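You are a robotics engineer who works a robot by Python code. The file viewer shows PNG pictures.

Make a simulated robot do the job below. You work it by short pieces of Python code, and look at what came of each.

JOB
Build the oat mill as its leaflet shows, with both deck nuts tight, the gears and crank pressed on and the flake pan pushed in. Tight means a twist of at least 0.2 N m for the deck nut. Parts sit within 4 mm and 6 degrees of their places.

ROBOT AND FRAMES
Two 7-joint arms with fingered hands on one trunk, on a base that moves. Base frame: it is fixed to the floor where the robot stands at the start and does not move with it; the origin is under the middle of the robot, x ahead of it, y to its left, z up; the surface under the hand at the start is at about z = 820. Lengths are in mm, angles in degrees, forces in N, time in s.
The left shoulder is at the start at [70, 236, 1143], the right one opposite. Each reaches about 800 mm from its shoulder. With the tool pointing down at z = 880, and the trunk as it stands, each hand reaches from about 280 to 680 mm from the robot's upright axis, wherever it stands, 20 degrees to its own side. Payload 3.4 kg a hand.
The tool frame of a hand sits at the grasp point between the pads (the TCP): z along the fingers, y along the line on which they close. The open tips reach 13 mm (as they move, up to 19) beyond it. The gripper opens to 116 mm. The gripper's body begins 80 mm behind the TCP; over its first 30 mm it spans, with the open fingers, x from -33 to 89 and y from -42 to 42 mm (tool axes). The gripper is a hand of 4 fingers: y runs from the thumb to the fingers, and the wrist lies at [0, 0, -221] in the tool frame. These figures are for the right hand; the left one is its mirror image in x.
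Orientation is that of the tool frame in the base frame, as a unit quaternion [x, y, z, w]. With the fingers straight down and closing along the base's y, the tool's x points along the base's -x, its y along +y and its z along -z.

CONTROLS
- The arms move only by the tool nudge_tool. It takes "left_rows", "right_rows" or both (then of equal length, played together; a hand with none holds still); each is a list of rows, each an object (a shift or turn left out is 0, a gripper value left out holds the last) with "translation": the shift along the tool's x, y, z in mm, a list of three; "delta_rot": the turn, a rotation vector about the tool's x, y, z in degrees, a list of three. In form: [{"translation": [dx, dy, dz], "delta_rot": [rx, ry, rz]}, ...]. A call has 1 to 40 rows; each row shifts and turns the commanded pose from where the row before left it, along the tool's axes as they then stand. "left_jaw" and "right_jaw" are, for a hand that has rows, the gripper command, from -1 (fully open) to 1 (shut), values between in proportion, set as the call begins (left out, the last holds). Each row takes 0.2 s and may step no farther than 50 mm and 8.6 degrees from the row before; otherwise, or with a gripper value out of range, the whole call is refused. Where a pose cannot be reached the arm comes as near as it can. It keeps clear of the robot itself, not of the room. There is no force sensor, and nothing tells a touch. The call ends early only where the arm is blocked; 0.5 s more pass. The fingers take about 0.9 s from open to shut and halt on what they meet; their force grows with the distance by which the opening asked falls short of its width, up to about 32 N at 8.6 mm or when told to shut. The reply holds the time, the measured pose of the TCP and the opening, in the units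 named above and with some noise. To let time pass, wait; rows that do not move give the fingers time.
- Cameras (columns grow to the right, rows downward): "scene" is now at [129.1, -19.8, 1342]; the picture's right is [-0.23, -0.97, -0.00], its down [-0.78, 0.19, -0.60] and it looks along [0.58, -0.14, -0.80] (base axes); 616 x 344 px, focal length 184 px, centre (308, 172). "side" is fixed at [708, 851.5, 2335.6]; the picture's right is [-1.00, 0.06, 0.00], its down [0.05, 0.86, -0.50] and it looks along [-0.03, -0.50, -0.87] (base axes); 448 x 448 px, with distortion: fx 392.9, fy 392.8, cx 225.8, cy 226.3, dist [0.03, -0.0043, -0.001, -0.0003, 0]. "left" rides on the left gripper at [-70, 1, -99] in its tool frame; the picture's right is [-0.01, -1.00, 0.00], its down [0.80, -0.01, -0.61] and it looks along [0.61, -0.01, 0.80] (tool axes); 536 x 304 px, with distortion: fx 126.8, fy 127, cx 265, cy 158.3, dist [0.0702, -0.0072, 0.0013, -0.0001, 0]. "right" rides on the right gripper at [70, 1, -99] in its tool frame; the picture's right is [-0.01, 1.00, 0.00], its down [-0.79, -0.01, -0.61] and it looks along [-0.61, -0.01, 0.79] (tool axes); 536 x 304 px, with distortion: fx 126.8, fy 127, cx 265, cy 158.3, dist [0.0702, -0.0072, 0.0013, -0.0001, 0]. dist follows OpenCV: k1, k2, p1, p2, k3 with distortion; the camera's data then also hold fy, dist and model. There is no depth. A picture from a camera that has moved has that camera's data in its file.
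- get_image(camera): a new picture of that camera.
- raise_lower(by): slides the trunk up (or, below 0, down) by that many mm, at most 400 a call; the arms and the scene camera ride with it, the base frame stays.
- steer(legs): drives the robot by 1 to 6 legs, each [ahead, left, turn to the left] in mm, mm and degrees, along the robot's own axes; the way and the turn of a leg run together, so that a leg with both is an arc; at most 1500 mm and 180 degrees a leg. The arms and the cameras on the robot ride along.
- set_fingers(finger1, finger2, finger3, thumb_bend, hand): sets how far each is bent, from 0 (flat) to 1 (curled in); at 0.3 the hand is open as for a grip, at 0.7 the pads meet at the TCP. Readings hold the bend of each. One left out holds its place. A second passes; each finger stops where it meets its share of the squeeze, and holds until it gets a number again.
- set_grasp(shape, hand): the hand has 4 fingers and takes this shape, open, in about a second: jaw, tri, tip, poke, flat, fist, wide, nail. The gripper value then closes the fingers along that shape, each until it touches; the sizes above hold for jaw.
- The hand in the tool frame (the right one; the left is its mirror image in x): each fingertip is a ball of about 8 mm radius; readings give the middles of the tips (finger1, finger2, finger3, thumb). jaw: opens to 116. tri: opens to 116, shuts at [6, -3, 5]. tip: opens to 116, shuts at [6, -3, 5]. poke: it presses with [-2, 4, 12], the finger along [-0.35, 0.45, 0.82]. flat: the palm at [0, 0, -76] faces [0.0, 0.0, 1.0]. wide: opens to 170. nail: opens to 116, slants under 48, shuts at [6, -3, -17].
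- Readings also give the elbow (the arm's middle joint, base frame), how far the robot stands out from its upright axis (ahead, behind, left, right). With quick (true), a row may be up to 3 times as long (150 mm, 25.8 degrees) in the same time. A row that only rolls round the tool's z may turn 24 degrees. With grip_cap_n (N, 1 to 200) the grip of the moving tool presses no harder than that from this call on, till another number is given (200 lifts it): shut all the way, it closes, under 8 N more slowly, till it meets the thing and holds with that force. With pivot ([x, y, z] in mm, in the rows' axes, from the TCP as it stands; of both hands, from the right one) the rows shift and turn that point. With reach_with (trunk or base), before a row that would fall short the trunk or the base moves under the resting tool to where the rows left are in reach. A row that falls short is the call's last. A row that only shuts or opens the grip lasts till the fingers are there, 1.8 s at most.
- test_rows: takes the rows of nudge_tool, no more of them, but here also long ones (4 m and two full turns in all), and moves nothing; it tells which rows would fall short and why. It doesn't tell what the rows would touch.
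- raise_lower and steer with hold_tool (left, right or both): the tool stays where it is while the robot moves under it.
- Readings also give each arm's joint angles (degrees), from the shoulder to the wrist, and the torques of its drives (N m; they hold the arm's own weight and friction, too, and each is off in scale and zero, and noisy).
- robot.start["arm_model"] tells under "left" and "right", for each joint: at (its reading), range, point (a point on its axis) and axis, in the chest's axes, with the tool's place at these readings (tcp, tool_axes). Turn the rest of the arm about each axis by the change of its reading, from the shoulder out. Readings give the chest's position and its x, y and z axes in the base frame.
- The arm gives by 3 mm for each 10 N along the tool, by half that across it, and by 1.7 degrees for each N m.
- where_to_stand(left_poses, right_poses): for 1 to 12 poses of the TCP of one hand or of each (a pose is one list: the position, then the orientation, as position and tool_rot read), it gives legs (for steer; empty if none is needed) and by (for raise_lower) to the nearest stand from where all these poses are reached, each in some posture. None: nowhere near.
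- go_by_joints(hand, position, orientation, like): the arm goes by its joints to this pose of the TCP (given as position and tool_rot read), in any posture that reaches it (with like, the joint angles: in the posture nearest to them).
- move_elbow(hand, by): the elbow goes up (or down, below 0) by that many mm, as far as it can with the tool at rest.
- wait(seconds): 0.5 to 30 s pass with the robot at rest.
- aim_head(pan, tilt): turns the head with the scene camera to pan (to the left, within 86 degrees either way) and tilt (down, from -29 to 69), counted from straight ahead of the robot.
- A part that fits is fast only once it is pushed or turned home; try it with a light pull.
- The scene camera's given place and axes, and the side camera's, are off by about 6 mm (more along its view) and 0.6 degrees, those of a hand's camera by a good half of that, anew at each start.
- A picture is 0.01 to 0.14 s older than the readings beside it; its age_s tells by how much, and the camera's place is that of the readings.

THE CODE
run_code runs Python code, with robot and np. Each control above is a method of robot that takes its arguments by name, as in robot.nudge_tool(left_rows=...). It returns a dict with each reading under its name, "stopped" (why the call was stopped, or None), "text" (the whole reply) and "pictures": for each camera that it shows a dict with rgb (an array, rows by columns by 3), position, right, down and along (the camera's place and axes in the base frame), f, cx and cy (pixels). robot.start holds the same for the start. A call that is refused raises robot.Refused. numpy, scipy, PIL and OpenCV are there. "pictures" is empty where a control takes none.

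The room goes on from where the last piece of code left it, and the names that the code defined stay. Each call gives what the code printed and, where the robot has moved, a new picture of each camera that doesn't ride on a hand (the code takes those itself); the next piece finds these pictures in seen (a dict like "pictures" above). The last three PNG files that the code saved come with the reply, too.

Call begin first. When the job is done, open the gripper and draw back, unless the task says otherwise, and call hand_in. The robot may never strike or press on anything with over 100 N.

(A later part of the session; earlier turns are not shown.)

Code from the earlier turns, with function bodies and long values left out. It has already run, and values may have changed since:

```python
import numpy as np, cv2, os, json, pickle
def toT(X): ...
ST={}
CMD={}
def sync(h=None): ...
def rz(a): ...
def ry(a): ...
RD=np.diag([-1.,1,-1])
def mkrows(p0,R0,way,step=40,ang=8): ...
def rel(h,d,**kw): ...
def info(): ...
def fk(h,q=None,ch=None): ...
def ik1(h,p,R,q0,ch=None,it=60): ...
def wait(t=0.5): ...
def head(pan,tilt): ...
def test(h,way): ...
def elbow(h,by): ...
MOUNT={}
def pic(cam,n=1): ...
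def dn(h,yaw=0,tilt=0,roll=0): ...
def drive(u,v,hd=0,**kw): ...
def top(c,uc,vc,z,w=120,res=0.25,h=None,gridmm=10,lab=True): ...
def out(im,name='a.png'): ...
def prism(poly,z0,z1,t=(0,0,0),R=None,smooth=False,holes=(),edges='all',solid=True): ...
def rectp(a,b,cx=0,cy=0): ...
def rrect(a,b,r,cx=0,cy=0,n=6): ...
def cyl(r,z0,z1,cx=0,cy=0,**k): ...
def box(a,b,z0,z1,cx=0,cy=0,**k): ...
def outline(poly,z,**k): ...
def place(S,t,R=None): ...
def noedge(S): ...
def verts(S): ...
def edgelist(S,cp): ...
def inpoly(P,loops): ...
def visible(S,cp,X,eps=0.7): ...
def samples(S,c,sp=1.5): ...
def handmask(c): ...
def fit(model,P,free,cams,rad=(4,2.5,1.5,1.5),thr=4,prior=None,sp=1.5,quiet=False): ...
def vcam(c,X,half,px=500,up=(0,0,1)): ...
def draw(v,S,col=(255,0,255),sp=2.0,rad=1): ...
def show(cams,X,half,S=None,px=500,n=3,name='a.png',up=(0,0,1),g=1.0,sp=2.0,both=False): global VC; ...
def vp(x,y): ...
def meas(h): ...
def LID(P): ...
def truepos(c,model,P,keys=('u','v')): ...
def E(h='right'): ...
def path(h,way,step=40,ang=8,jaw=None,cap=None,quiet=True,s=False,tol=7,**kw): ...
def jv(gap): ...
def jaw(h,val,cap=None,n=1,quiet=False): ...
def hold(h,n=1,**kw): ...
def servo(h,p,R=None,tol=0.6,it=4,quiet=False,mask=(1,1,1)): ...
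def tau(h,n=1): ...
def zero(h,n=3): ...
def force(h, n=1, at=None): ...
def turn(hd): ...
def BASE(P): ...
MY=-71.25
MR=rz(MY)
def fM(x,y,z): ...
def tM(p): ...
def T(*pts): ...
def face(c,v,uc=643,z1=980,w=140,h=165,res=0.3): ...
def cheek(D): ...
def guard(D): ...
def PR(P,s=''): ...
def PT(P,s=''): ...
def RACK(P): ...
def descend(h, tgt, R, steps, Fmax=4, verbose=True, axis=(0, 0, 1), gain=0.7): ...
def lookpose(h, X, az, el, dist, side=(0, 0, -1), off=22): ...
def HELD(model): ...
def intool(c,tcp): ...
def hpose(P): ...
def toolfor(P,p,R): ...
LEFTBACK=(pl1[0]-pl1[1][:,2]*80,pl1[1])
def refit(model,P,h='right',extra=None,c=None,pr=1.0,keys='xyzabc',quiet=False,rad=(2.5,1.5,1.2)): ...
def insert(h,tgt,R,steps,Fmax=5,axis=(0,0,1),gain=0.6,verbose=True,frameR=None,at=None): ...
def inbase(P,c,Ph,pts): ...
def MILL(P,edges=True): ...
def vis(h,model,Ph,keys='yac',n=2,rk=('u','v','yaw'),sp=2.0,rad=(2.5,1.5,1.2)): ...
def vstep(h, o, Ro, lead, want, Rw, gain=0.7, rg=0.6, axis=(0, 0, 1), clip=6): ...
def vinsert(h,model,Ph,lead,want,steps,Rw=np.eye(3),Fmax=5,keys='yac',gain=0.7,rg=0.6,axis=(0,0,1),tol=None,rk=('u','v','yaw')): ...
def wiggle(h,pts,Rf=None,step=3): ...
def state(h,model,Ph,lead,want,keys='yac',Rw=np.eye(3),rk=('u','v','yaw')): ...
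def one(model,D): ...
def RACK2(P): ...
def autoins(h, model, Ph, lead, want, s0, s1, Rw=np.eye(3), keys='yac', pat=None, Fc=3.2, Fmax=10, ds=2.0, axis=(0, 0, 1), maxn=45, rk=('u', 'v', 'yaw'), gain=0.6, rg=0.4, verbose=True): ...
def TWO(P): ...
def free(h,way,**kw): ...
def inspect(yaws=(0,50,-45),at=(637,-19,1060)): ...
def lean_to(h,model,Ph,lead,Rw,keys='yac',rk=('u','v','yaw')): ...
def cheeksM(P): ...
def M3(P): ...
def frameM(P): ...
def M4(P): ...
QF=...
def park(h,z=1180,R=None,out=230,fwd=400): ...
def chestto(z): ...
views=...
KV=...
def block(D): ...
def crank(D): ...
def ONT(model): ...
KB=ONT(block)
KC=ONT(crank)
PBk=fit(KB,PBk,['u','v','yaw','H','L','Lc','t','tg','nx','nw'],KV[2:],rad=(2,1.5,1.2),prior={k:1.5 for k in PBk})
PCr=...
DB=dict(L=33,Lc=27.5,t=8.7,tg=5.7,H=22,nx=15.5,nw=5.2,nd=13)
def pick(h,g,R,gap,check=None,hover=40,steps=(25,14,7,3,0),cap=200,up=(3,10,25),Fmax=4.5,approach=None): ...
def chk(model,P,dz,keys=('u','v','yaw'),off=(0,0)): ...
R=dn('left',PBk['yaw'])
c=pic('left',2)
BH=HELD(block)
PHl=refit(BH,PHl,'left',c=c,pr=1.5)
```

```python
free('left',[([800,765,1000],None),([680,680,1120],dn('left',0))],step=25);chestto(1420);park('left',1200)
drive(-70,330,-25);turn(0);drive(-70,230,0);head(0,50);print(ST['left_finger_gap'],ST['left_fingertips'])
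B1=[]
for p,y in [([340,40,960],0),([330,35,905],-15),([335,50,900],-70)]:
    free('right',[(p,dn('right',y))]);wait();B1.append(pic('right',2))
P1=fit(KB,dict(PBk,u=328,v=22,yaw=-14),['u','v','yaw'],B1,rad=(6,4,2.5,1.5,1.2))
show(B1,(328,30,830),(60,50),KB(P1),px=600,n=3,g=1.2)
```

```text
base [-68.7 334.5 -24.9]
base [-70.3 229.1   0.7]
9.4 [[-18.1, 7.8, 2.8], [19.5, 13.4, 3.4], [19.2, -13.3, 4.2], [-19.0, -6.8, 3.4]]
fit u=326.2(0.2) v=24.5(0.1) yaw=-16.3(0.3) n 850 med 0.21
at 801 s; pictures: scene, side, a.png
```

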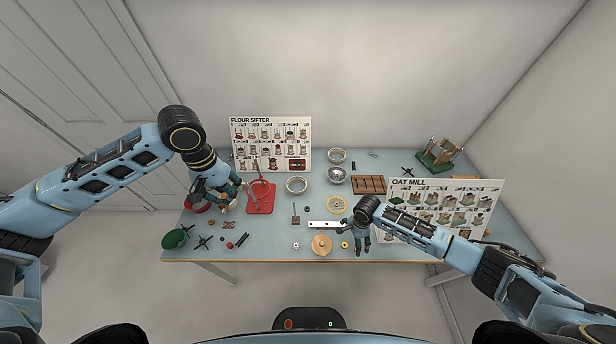

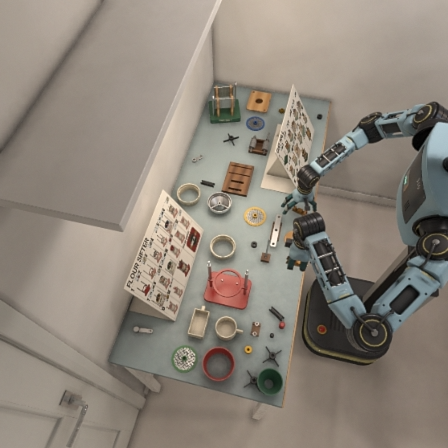

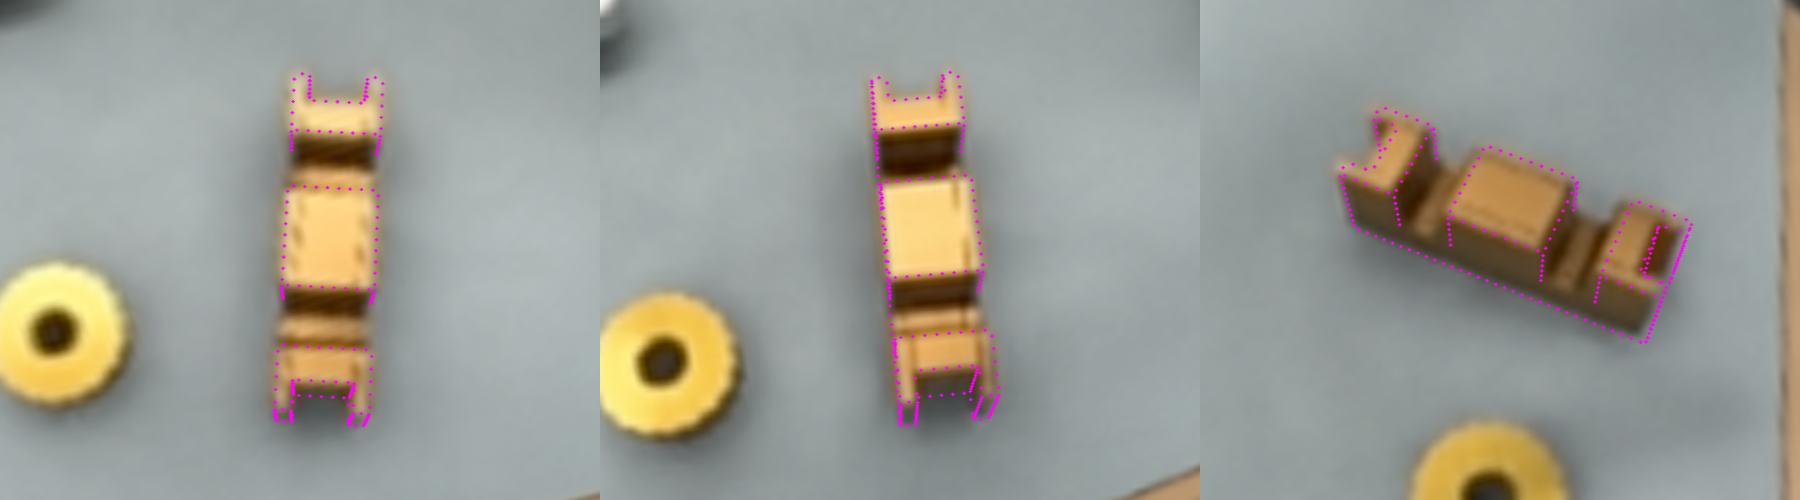

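```python
R=dn('right',P1['yaw']);o=rz(P1['yaw'])@[10.3,0,0]
pick('right',[P1['u']+o[0],P1['v']+o[1],838.5],R,30,chk(KB,P1,838.5,off=(10.3,0)),cap=200)
c=pic('right',2);PH=dict(DB,x=10.3,y=0,z=18.5,a=0,b=0,c=0,R0=RD)
PH=refit(BH,PH,'right',c=c,pr=1.5);show([intool(c,c['tcp'])],(10,0,5),(50,40),BH(PH),px=600,n=1,up=(0,0,-1),g=1.3)
```

```text
fit u=326.9(0.2) v=25.1(0.2) yaw=-16.2(0.5) n 240 med 0.22
shift [0.7 0.6 0. ]
at grasp e [-0.4  1.7 -0.5] F [ 0.1 -0.1  1.1]
right jaw 1 gap 14.5 tips [[19.8, 13.6, 3.8], [-19.3, 13.8, 3.0], [-18.8, -13.1, 3.4], [18.1, -13.5, 2.5]]
F [-0.4 -0.   0.1]
gap 14.5
fit x=8.8(0.4) y=0.4(0.4) z=17.9(0.6) a=1.3(1.0) b=-0.1(0.8) c=-0.7(0.4) n 193 med 0.18
at 816 s; pictures: scene, side, a.png
```

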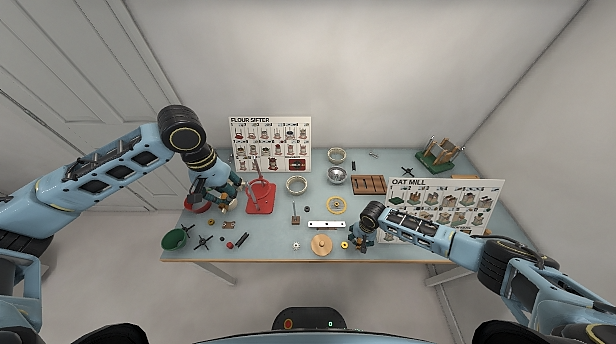

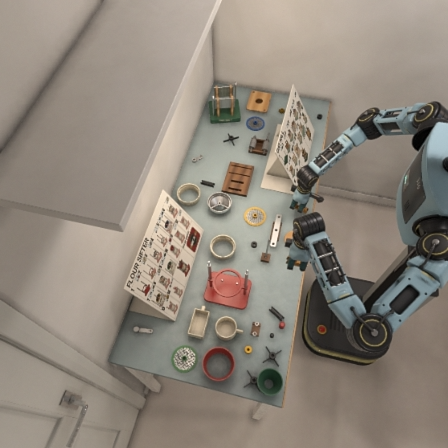

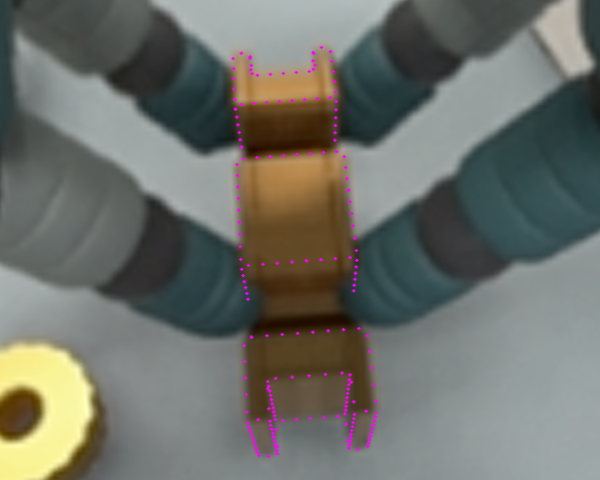

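```python
OBS=[]
for s in np.linspace(0,1,12):
    for t in np.linspace(0,1,16):
        OBS.append([(337+(328-337)*t)*(1-s)+(478+(472-478)*t)*s,-65-427*t,820+268*s])
        OBS.append([724+141*s,215+420*t,820+268*s])
for z in np.linspace(830,1057,10): OBS+=[[484,463,z],[622,465,z]]
for z in np.linspace(830,992,8): OBS+=[[432,288,z]]
OBS=np.array(OBS)
def segd(A,B,X):
    d=B-A;t=np.clip((X-A)@d/(d@d),0,1);return np.linalg.norm(X-A-t[:,None]*d,axis=1).min()
def clear(h,q=None,ch=None):
    p,R,pts,ax=fk(h,q,ch);sh,el,wr=pts[1],pts[3],pts[5]
    cam=p+R@MOUNT[h][0]+R[:,0]*np.sign(MOUNT[h][0][0])*8-R[:,2]*10
    d=dict(up=segd(sh,el,OBS)-55,el=segd(el,el+1,OBS)-70,fore=segd(el,wr,OBS)-45,hand=segd(wr,p-R[:,2]*85,OBS)-48,cam=segd(cam,cam+0.1,OBS)-22,wall=min(el[1]+724-70,wr[1]+724-50,sh[1]+724-60,922-el[0]-70))
    return {k:int(v) for k,v in d.items()}
def predict(h,way):
    q=np.array(ST[h+'_joint angles'],float);rows,poses=mkrows(*CMD[h],way,40,10);worst={}
    for p,R in poses:
        q,ok=ik1(h,p,R,q);c=clear(h,q)
        for k,v in c.items(): worst[k]=min(worst.get(k,1e9),v)
    print('predict',ok,q.round(0),worst)
def tomill():
    chestto(1420);park('right',1200);park('left',1200);turn(40);drive(60,-150,40);drive(199,-216,40);chestto(1366);head(-45,55)
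tomill()
R=dn('left',0);g=np.array([538,8,838.5]);way=[(np.array([470,120,1120]),dn('left',10)),(g+[0,20,200],R),(g+[0,0,40],R)]
predict('left',way+[(g,R)]);test('left',way+[(g,R)]);predict('right',[(g+[0,0,300],dn('right',0)),(g,dn('right',0))])
```

```text
base [  60.4 -146.7   40.6]
base [ 196.1 -216.5   40.4]
predict True [ 48.  -3. -90.  55.  52. -69. -65.] {'up': 225, 'el': 210, 'fore': 45, 'hand': 46, 'cam': 57, 'wall': 575}
every row is in reach
predict True [ 42.  18. -82.  76.  46. -73.  13.] {'up': 77, 'el': 62, 'fore': 25, 'hand': 46, 'cam': 54, 'wall': 188}
at 833 s; pictures: scene, side
```

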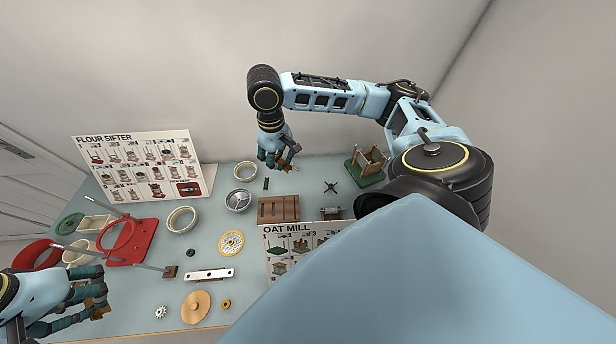

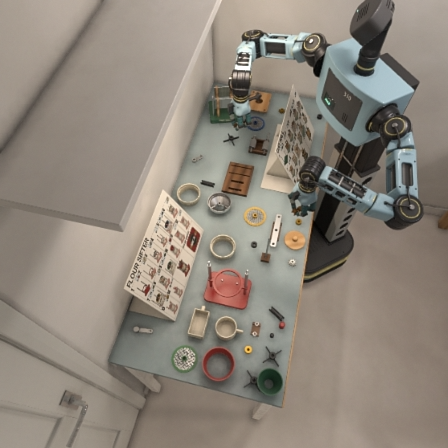

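```python
def putdown(h,g,R,gap,hover=14,Ft=2.5,below=6,rise=60):
    g=np.array(g,float);servo(h,g+[0,0,hover],R,tol=1.3,quiet=True);rel(h,(0,0,-3),step=3);zero(h)
    while True:
        m=meas(h);s=m[0][2]-g[2];F=force(h)
        if F[2]>Ft or s<-below: break
        rel(h,(0,0,-max(1.5,min(4,s-3))),step=2,tol=15)
    print('down at',m[0],'F',F)
    rel(h,(0,0,min(1.5,max(0,(F[2]-1.5)/3.3))),step=2,tol=15)
    jaw(h,jv(gap),cap=200,n=3,quiet=True);rel(h,(0,0,15),step=5,tol=15);rel(h,(0,0,rise-15),step=20,tol=15)
free('right',[([700,-260,1150],dn('right',10))])
free('left',way);print(clear('left'))
putdown('left',g,R,32);c=pic('left',2);P2=fit(KB,dict(PBk,u=538,v=8,yaw=0),['u','v','yaw'],[c],rad=(6,4,2.5,1.5));show([c],(538,8,830),(60,50),KB(P2),px=500,n=1)
free('left',[(g+[0,30,200],None),([470,150,1150],dn('left',0))],jaw=-1);free('left',[LEFTBACK])
HV=inspect()
PH=fit(BH,PH,list('xyzabc'),HV,rad=(3,1.5,1.2));PH_=fit(BH,PH,['H','Lc','L','t','tg','z','nd'],HV,rad=(1.5,1.2));show(HV,(10,0,8),(45,35),BH(PH),px=480,n=4,up=(0,0,-1),g=1.2,sp=2,name='b.png',both=True)
```

```text
{'up': 247, 'el': 232, 'fore': 44, 'hand': 42, 'cam': 56, 'wall': 578}
down at [538.4   9.8 842.5] F [0.1 0.3 2.7]
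fit u=535.7(0.3) v=2.8(0.2) yaw=9.7(0.5) n 295 med 0.21
fit x=8.5(0.3) y=-0.1(0.3) z=16.9(0.2) a=1.3(1.0) b=-1.0(0.5) c=-0.8(0.4) n 758 med 0.28
fit H=20.8(0.4) Lc=27.4(0.3) L=32.7(0.3) t=8.6(0.1) tg=5.8(0.2) z=16.0(0.3) nd=13.0(5.0) n 757 med 0.22
at 868 s; pictures: scene, side, a.png, b.png
```

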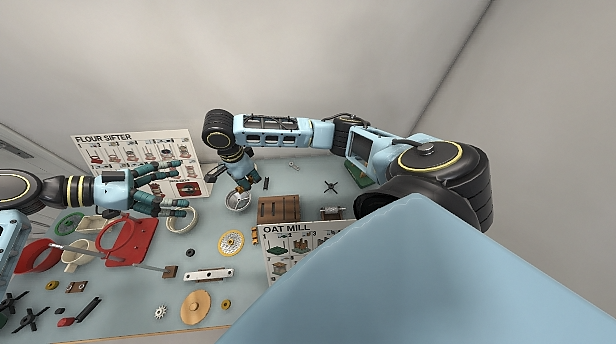

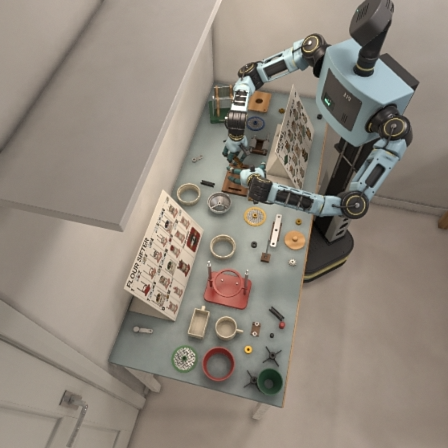

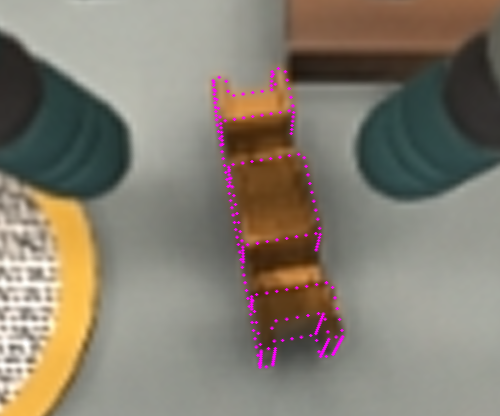

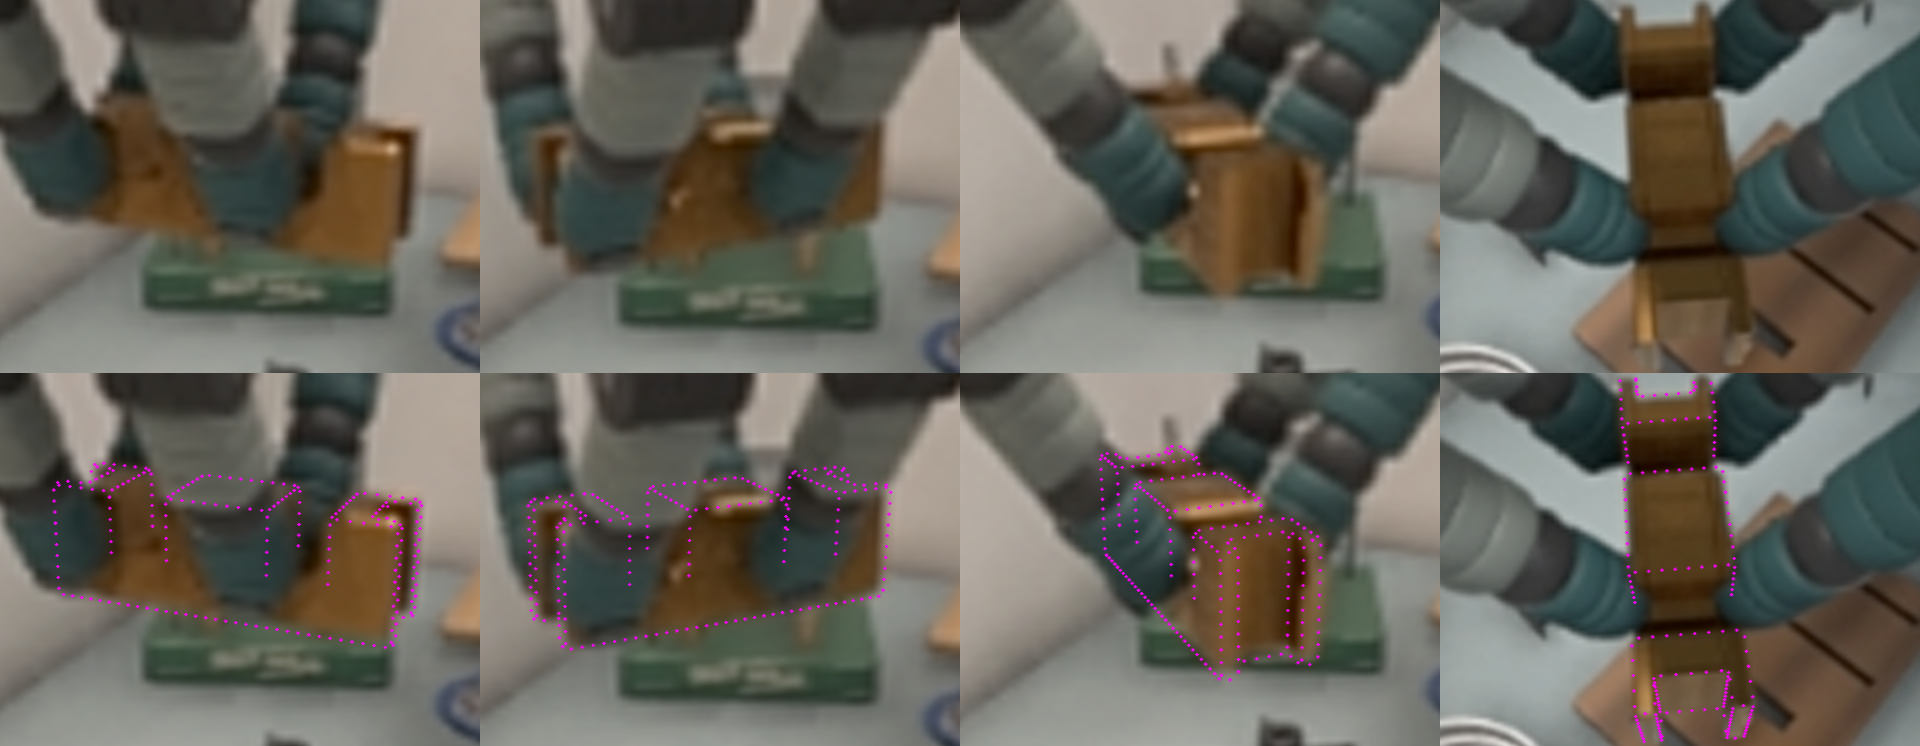

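```python
DB.update(H=21,L=32.8,t=8.6);PH=fit(BH,dict(PH,**DB),list('xyzabc'),HV,rad=(1.5,1.2))
def hover(h,model,Ph,lead,wantpt,Rw,high=1085,via=None,dz=12):
    tg,R=toolfor(Ph,fM(*(np.array(wantpt,float)-Rw@np.array(lead,float))),MR@Rw)
    free(h,(via or [])+[(np.r_[tg[:2],max(high,tg[2]+dz)],R),(tg+[0,0,dz],R)])
    servo(h,tg+[0,0,2],R,tol=1.2,quiet=True);rel(h,(0,0,-2));zero(h);return tg,R
def sweep(h,model,Ph,lead,want,Rw,d,zdrop,n=10,lim=3.5,keys='yac',Fw=3.5):
    d=np.array(d,float)
    for i in range(n):
        e,F,Ph,c=state(h,model,Ph,lead,want,Rw=Rw,keys=keys)
        if e[2]<zdrop: return True,Ph,c
        if e@d/np.linalg.norm(d)>lim: break
        wiggle(h,[d*(F[2]>1.8)+[0,0,np.clip((F[2]-Fw)/3.5,-0.9,0.9)]])
    return False,Ph,c
lead=(0,0,0);want=np.array([0.6,35.9,74.]);Rl=ry(-4)
hover('right',BH,PH,lead,want+[1,0,44],Rl,high=1060,via=[([720,-300,1070],dn('right',-45))])
ok,PH,c,P=vinsert('right',BH,PH,lead,want+[1,0,0],[41],tol=0.5,Rw=Rl,keys='yc')
held=place(BH(PH),*c['tcp']);show([c],fM(0,36,115),(45,55),[MILL(P)+noedge(held),held],px=600,n=1,g=1.3,sp=2)
```

```text
fit x=8.6(0.2) y=-0.1(0.3) z=16.2(0.2) a=1.6(1.0) b=-0.8(0.4) c=-0.8(0.4) n 745 med 0.22
 s 41 e [ 0.  -1.1 42.1] rot [ 0.  -0.  -0.1] F [-0.3 -0.3  1.4]
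 s 41 e [-0.1 -0.5 39.2] rot [-0.1  0.1  0.5] F [0.3 0.2 0.3]
at 878 s; pictures: scene, side, a.png
```

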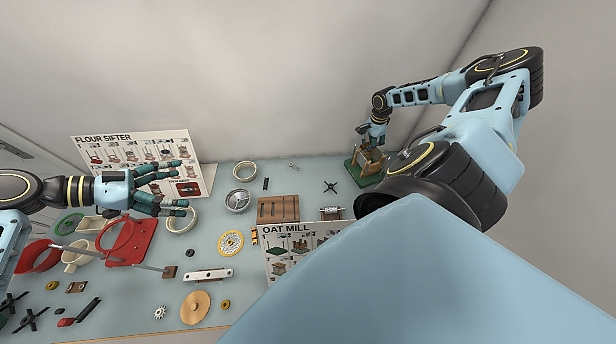

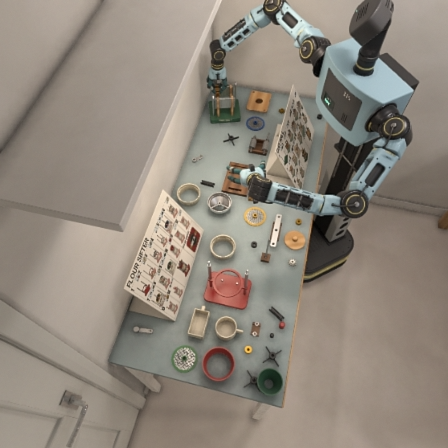

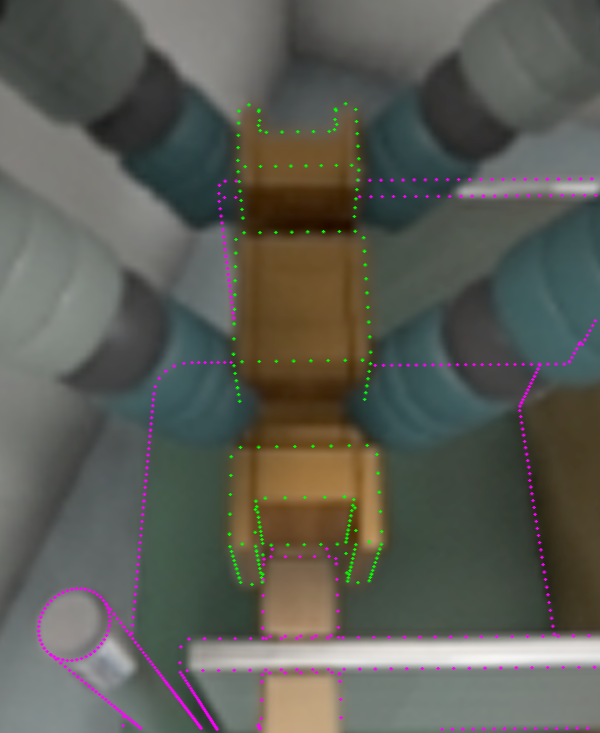

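```python
ok,PH,c,P=vinsert('right',BH,PH,lead,want+[1,0,0],[38.5,37,35.5,34,33,32],Rw=Rl,Fmax=2.5,keys='yc')
ok,PH,c=sweep('right',BH,PH,lead,want,Rl,(-0.6,0,0),32.3,keys='yc',lim=2.5)
held=place(BH(PH),*c['tcp']);show([c],fM(0,36,115),(45,55),None,px=500,n=1,g=1.3,sp=2)
```

```text
s 38.5 e [-0.4 -0.6 38.5] rot [ 0.3 -0.1 -0. ] F [ 0.2  0.2 -0. ]
 s 37 e [ 0.4  0.8 36.5] rot [-0.3  0.2  0.1] F [ 0.1 -0.1 -0.3]
 s 35.5 e [-0.1 -0.1 35.9] rot [-0.1 -0.5  0.1] F [ 0.2  0.2 -0.1]
 s 34 e [ 0.3  0.6 34.4] rot [-0.   0.   0.2] F [-0.   0.1 -0.6]
 s 33 e [ 0.2  0.5 32.5] rot [-0.   0.   0.1] F [-0.3 -0.2  0.7]
 s 32 e [ 0.2  0.4 32.6] rot [-0.  -0.   0.1] F [ 0.2  0.1 -0.6]
 e [ 1.2  0.4 32.6] rot [-0.  -0.   0.2] F [ 0.2  0.1 -0.6] cmd-meas [ 2.5 -0.3  1.7]
 e [ 1.4 -1.2 31.1] rot [0.1 0.  0.1] F [-0.4 -0.   1.4] cmd-meas [1.2 1.9 2.2]
at 882 s; pictures: scene, side, a.png
```

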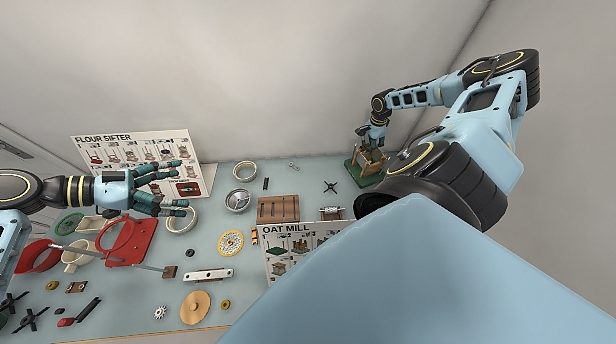

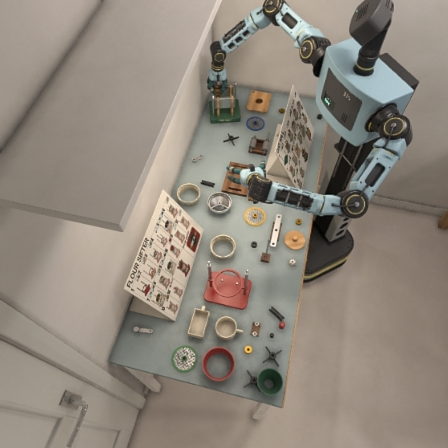

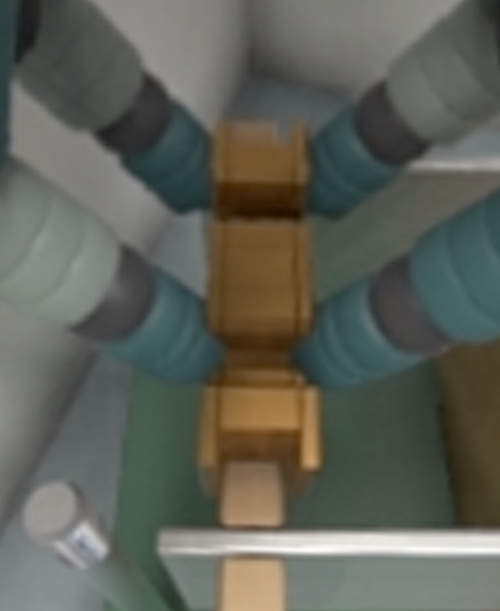

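```python
wiggle('right',[(-0.5,0.6,0)]);PH=lean_to('right',BH,PH,lead,np.eye(3),keys='yc')
ok,PH,c,P=vinsert('right',BH,PH,lead,want+[0.5,0,0],[29,26,22,17,12,8,4,2,0.5,-1,-2.5,-4],gain=0.5,rg=0.3,Fmax=5,keys='yc')
show([c],fM(0,36,90),(45,55),None,px=500,n=1,g=1.3,sp=2)
```

```text
s 29 e [ 0.1 -0.  29.3] rot [ 0.4 -0.1 -0.2] F [-0.2 -0.3  1. ]
 s 26 e [-0.7  0.3 26.1] rot [-0.2  0.2 -0.4] F [-0.1  0.  -0.6]
 s 22 e [-0.6  0.5 22. ] rot [-0.1  0.2  0.1] F [-0.  -0.   1.1]
 s 17 e [-0.5 -0.5 16.2] rot [-0.2  0.2 -0.8] F [ 0.1  0.4 -0.6]
 s 12 e [-0.4  0.3 11.7] rot [0.2 0.  0.6] F [-0.2  0.4 -0.8]
 s 8 e [ 0.9 -0.7  7.9] rot [ 0.1  0.1 -0.4] F [-0.4  0.6  0.2]
 s 4 e [1.4 0.4 3.3] rot [ 0.1  0.1 -0. ] F [-0.7 -0.1  0.3]
 s 2 e [ 0.1 -0.6  2.2] rot [-0.1 -0.4 -0. ] F [-0.   0.8 -1.4]
 s 0.5 e [-0.6 -0.2  1.8] rot [-0.2  0.1 -0.2] F [ 0.2  0.  -0.2]
 s -1 e [-0.7 -0.2  1.5] rot [-0.  -0.1  0.3] F [1.  0.2 4.8]
 s -2.5 e [-0.4  0.1  0.8] rot [0.1 0.  0.3] F [ 0.5 -0.8 13.7]
 force stop
at 891 s; pictures: scene, side, a.png
```

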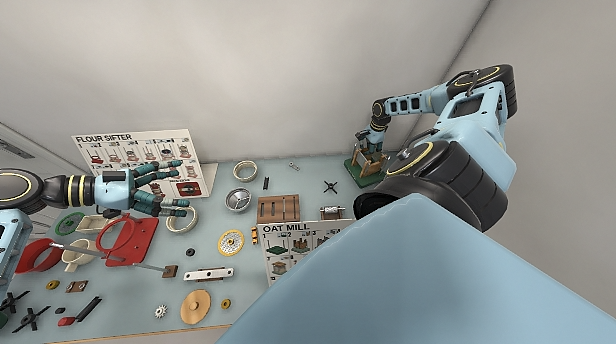

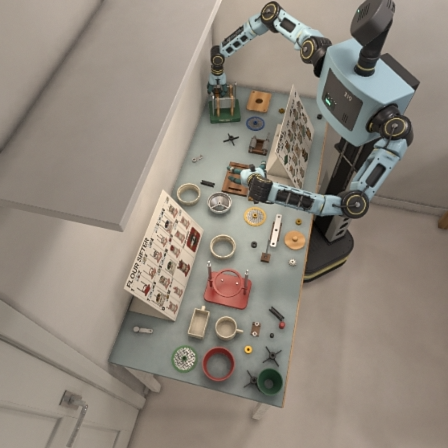

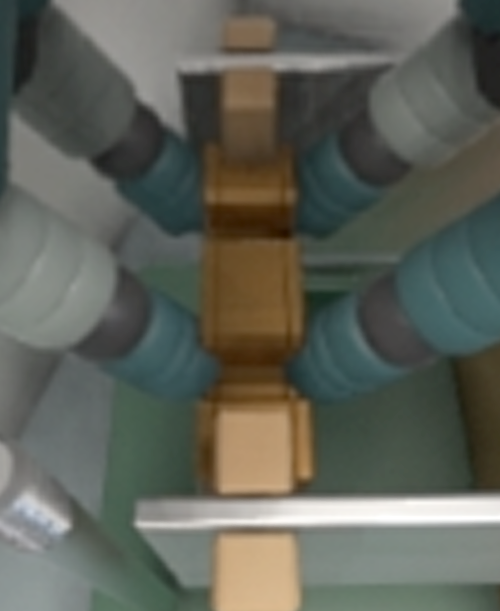

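```python
def release(h,gap,F=8,rise=70):
    rel(h,(0,0,F/3.3),tol=15);jaw(h,jv(gap),cap=200,n=2,quiet=True)
    m=meas(h);descend(h,m[0],m[1],[6,16,30],Fmax=8,verbose=False);rel(h,(0,0,rise-30),step=20,tol=15)
release('right',27,12,85)
STATIC=frameM(QF)+place(block(DB),(0.7,35.8,74.5))
P2.update(DB);P2['z']=821
free('right',[([700,-280,1060],dn('right',-20)),([560,10,1060],dn('right',5)),([545,8,920],dn('right',9.7))],jaw=jv(32));print(clear('right'));wait()
ca=pic('right',2);free('right',[([545,25,905],dn('right',-35))]);wait();cb=pic('right',2);print(clear('right'))
P2=fit(KB,P2,['u','v','yaw'],[ca,cb],rad=(4,2.5,1.5,1.2))
R=dn('right',P2['yaw']);o=rz(P2['yaw'])@[-10,0,0];g=np.array([P2['u']+o[0],P2['v']+o[1],838.5]);predict('right',[(g+[0,0,50],R),(g,R)])
show([ca,cb],(536,3,830),(50,45),KB(P2),px=500,n=2)
```

```text
{'up': 101, 'el': 88, 'fore': 54, 'hand': 53, 'cam': 48, 'wall': 250}
{'up': 68, 'el': 53, 'fore': 42, 'hand': 62, 'cam': 119, 'wall': 278}
fit u=534.0(0.2) v=4.1(0.2) yaw=10.0(0.4) n 409 med 0.19
predict True [ 38.  18. -79.  79.  43. -75.   4.] {'up': 67, 'el': 52, 'fore': 12, 'hand': 33, 'cam': 39, 'wall': 262}
at 906 s; pictures: scene, side, a.png
```

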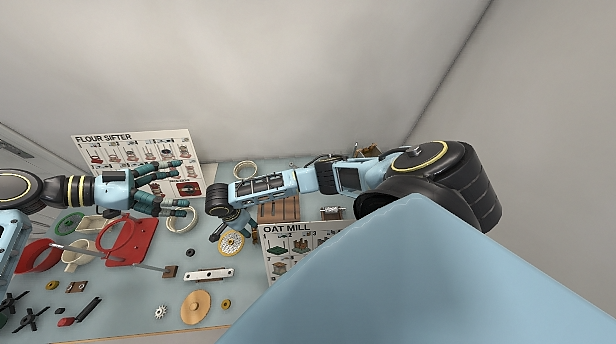

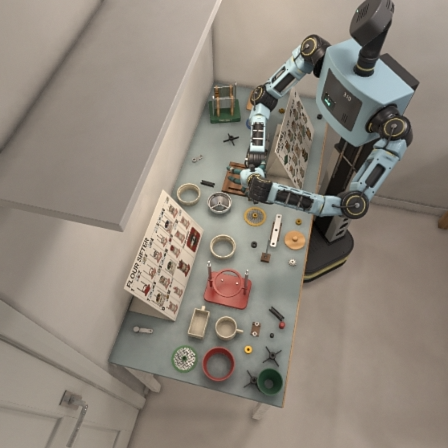

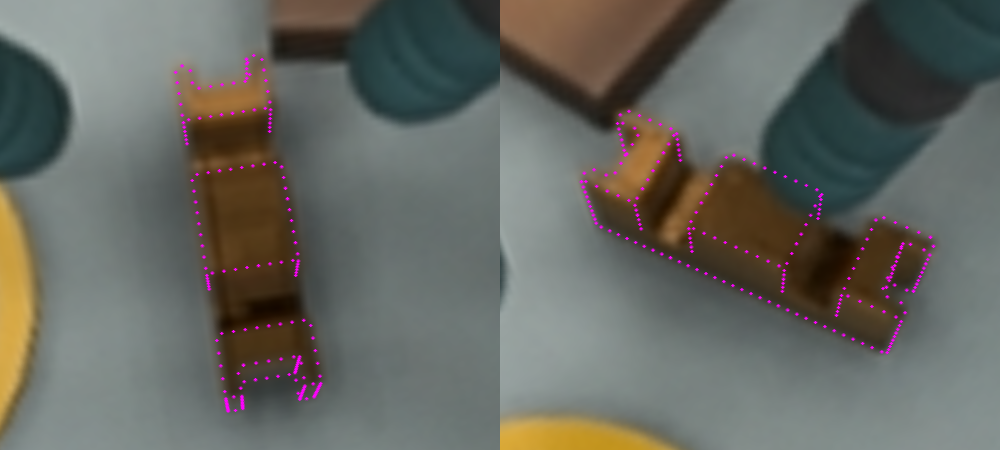

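```python
free('right',[(g+[0,0,60],R)]);elbow('right',60);sync('right');print(clear('right'));predict('right',[(g,R)])
pick('right',g,R,30,chk(KB,P2,838.5,off=(-10,0)))
print(clear('right'))
free('right',[([560,10,1000],None)],step=25);HV=inspect()
PH=fit(BH,dict(DB,x=-10,y=0,z=16.5,a=0,b=0,c=0,R0=RD),list('xyzabc'),HV,rad=(3,1.5,1.2));show(HV,(-10,0,8),(45,35),BH(PH),px=480,n=4,up=(0,0,-1),g=1.2,sp=2)
```

```text
elbow [ 627.5 -266.8 1229.3] q [58.8, 23.4, -97.9, 92.0, 58.9, -72.0, 16.6] pos [525.3   1.7 900.1]
{'up': 145, 'el': 137, 'fore': 36, 'hand': 31, 'cam': 36, 'wall': 224}
predict True [  53.   18. -100.   79.   57.  -65.   13.] {'up': 116, 'el': 104, 'fore': 19, 'hand': 33, 'cam': 41, 'wall': 234}
fit u=533.5(0.3) v=3.5(0.2) yaw=9.7(0.5) n 240 med 0.19
shift [-0.5 -0.6  0. ]
at grasp e [-0.  -1.3  0.9] F [-0.1 -0.   0.9]
right jaw 1 gap 14.3 tips [[19.0, 13.7, 5.3], [-19.3, 13.6, 3.0], [-19.3, -12.9, 4.1], [19.4, -11.9, 2.9]]
F [ 0.2 -0.1 -0.5]
gap 14.4
{'up': 128, 'el': 117, 'fore': 22, 'hand': 33, 'cam': 44, 'wall': 237}
fit x=-10.3(0.2) y=-0.2(0.4) z=15.6(0.2) a=1.6(1.4) b=0.7(0.4) c=0.1(0.4) n 720 med 0.22
at 934 s; pictures: scene, side, a.png
```

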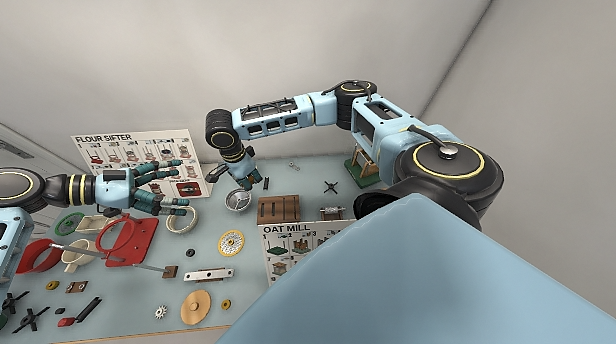

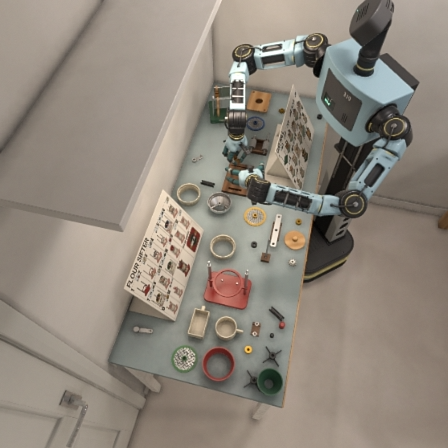

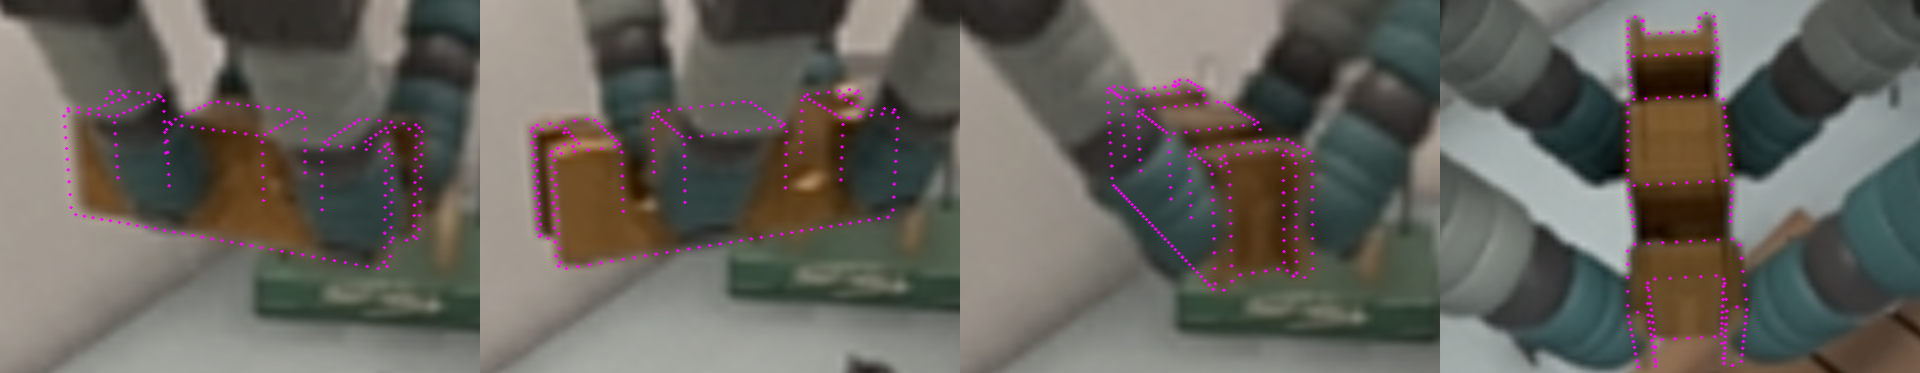

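```python
def slidein(model,PH,want,entry,keys='yc',tilt=-4,via=None,bottom=0):
    lead=(0,0,0);Rl=ry(tilt);want=np.array(want,float);sg=-np.sign(tilt);o=[0.9*sg,0,0]
    hover('right',model,PH,lead,want+o+[0,0,entry+8],Rl,high=1060,via=via)
    ok,PH,c,P=vinsert('right',model,PH,lead,want+o,[entry+5],tol=0.5,Rw=Rl,keys=keys)
    ok,PH,c,P=vinsert('right',model,PH,lead,want+o,[entry+2.5,entry+1,entry-0.5,entry-2,entry-3.2,entry-4.2],Rw=Rl,Fmax=2.5,keys=keys)
    ok,PH,c=sweep('right',model,PH,lead,want,Rl,(-0.6*sg,0,0),entry-4,keys=keys,lim=2.5)
    if not ok: return False,PH,c
    wiggle('right',[(-0.4*sg,0,0)]);PH=lean_to('right',model,PH,lead,np.eye(3),keys=keys)
    st=[s for s in(29,26,22,17,12,8,5.5,3.5,2,1,0,-1,-2,-3) if s<entry-5.5]
    ok,PH,c,P=vinsert('right',model,PH,lead,want,st,gain=0.5,rg=0.3,Fmax=4.5,keys=keys)
    return True,PH,c
ok,PH,c=slidein(BH,PH,(0.9,-35.8,74),36,via=[([720,-300,1070],dn('right',-45))])
show([c],fM(0,-36,90),(45,55),None,px=500,n=1,g=1.3,sp=2)
```

```text
s 41 e [ 1.3 -1.  41.5] rot [-0.1 -0.1  0.2] F [-0.2 -0.4  1.3]
 s 41 e [ 0.3  0.4 41.4] rot [-0.1 -0.1  0.2] F [-0.3 -0.2  1.2]
 s 41 e [ 0.6 -0.6 41. ] rot [ 0.3  0.2 -0.1] F [ 0.1  0.3 -0.7]
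 s 41 e [ 0.   0.1 40.9] rot [ 0.3  0.2 -0.2] F [-0.2 -0.   0.1]
 s 38.5 e [ 0.4 -0.  37.9] rot [ 0.  -0.2 -0.1] F [-0.1 -0.3  0.8]
 s 37 e [-0.4 -0.  37.2] rot [ 0.  -0.2 -0.1] F [ 0.3 -0.1  1.1]
 s 35.5 e [-0.6  0.1 34.8] rot [-0.2  0.4  0.4] F [ 0.1  0.7 -1.4]
 s 34 e [-0.3  0.5 35.5] rot [-0.2 -0.2 -0.4] F [ 0.  -0.   1.1]
 s 32.8 e [-0.3 -1.  33.5] rot [0.  0.4 0.1] F [-0.3 -0.2  0.5]
 s 31.8 e [-0.2 -0.2 31.8] rot [ 0.2 -0.3 -0.1] F [-0.2 -0.  -0. ]
 e [ 0.7 -0.2 31.8] rot [ 0.2 -0.3 -0.1] F [-0.2 -0.  -0. ] cmd-meas [ 1.4  1.  -3.3]
 s 29 e [ 0.6  0.8 27.9] rot [-0.1  0.2 -0. ] F [-0.5 -0.3  1.4]
 s 26 e [ 0.2 -0.2 27.3] rot [-0.2  0.2  0.8] F [-0.3  0.4 -0.7]
 s 22 e [ 0.2  0.4 22.9] rot [-0.3  0.3 -0.3] F [-0.6 -0.4  1.8]
 s 17 e [ 0.4 -0.  17.4] rot [ 0.1 -0.3  0.4] F [-1.  -0.3  2.2]
 s 12 e [ 0.1  0.4 12. ] rot [-0.  -0.3  0.2] F [-0.8 -0.4  2. ]
 s 8 e [-0.4 -0.7  6.3] rot [ 0.2  0.2 -0.2] F [-0.7 -0.2  2.2]
 s 5.5 e [-0.5 -0.7  6. ] rot [ 0.2  0.2 -0.4] F [-0.1  0.   0.8]
 s 3.5 e [ 0.3 -0.7  3.3] rot [-0.2 -0.2 -0.3] F [-1.1 -0.1  1.6]
 s 2 e [ 0.2 -0.4  2.9] rot [-0.1 -0.1 -0.3] F [-0.7 -0.3  1.2]
 s 1 e [0.5 0.1 0.9] rot [-0.2 -0.1  0.9] F [-1.1  0.   1.6]
 s 0 e [ 0.6 -0.   0.6] rot [ 0.  -0.2  0.5] F [ 0.  -0.2  3.7]
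 s -1 e [0.5 0.2 0.5] rot [ 0.  -0.2  0.5] F [-0.4 -0.9 10. ]
 force stop
at 958 s; pictures: scene, side, a.png
```

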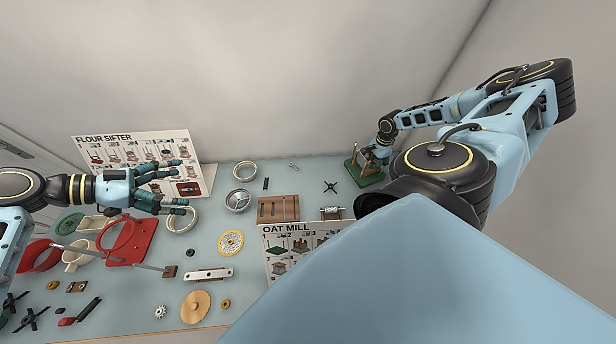

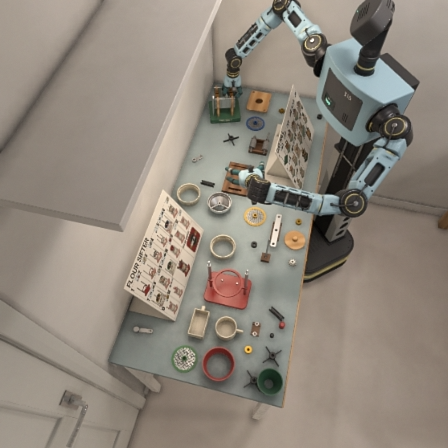

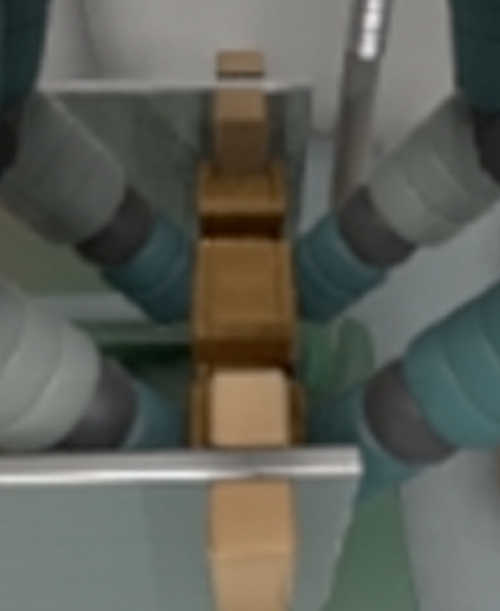

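```python
release('right',26,9,85);jaw('right',-1,quiet=True)
MVW=[]
for p,y in [((0,-30,165),MY+90),((-25,0,160),MY)]:
    free('right',[(fM(*p),dn('right',y))]);wait();MVW.append(pic('right',2))
def blocksM(P): return place(block(DB),(P['x1'],P['y1'],P['zb1']))+place(block(DB),(P['x2'],P['y2'],P['zb2']))
def M5(P): return place(frameM(P)+blocksM(P),(P['u'],P['v'],P['zt']),rz(P['yaw']))+BASE(P)
QF=fit(M5,dict(QF,zb1=74,zb2=74),['u','v','yaw','x1','x2','y1','y2','zb1','zb2'],MVW,rad=(3,1.5,1.2),sp=2)
show(MVW,fM(0,0,90),(70,60),M5(QF),px=620,n=2,g=1.3,sp=4)
views=[([640,-360,1050],dn('right',60)),([600,-300,960],dn('right',90)),([600,-280,950],dn('right',-90)),([660,-310,950],dn('right',0))]
predict('right',[(np.array(p,float),R) for p,R in views])
if test('right',[(np.array(p,float),R) for p,R in views]):
    RV=[]
    for p,R in views:
        free('right',[(p,R)]);wait();RV.append(pic('right',2));print(clear('right'))
    show(RV,(578,-315,850),(95,70),None,px=800,n=2,g=1.1,name='b.png')
```

```text
fit u=803.7(0.1) v=-499.2(0.2) yaw=-71.2(0.1) x1=0.4(0.2) x2=0.8(0.2) y1=35.8(0.2) y2=-35.7(0.2) zb1=75.6(0.4) zb2=74.7(0.5) n 2877 med 0.2
predict True [ 56.  92. -98. 124.  64. -56.  -9.] {'up': 211, 'el': 216, 'fore': 106, 'hand': 77, 'cam': 34, 'wall': 53}
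every row is in reach
{'up': 231, 'el': 273, 'fore': 204, 'hand': 126, 'cam': 123, 'wall': 54}
{'up': 217, 'el': 226, 'fore': 108, 'hand': 75, 'cam': 101, 'wall': 103}
{'up': 209, 'el': 213, 'fore': 102, 'hand': 74, 'cam': 106, 'wall': 117}
{'up': 216, 'el': 226, 'fore': 157, 'hand': 137, 'cam': 92, 'wall': 106}
at 987 s; pictures: scene, side, a.png, b.png
```

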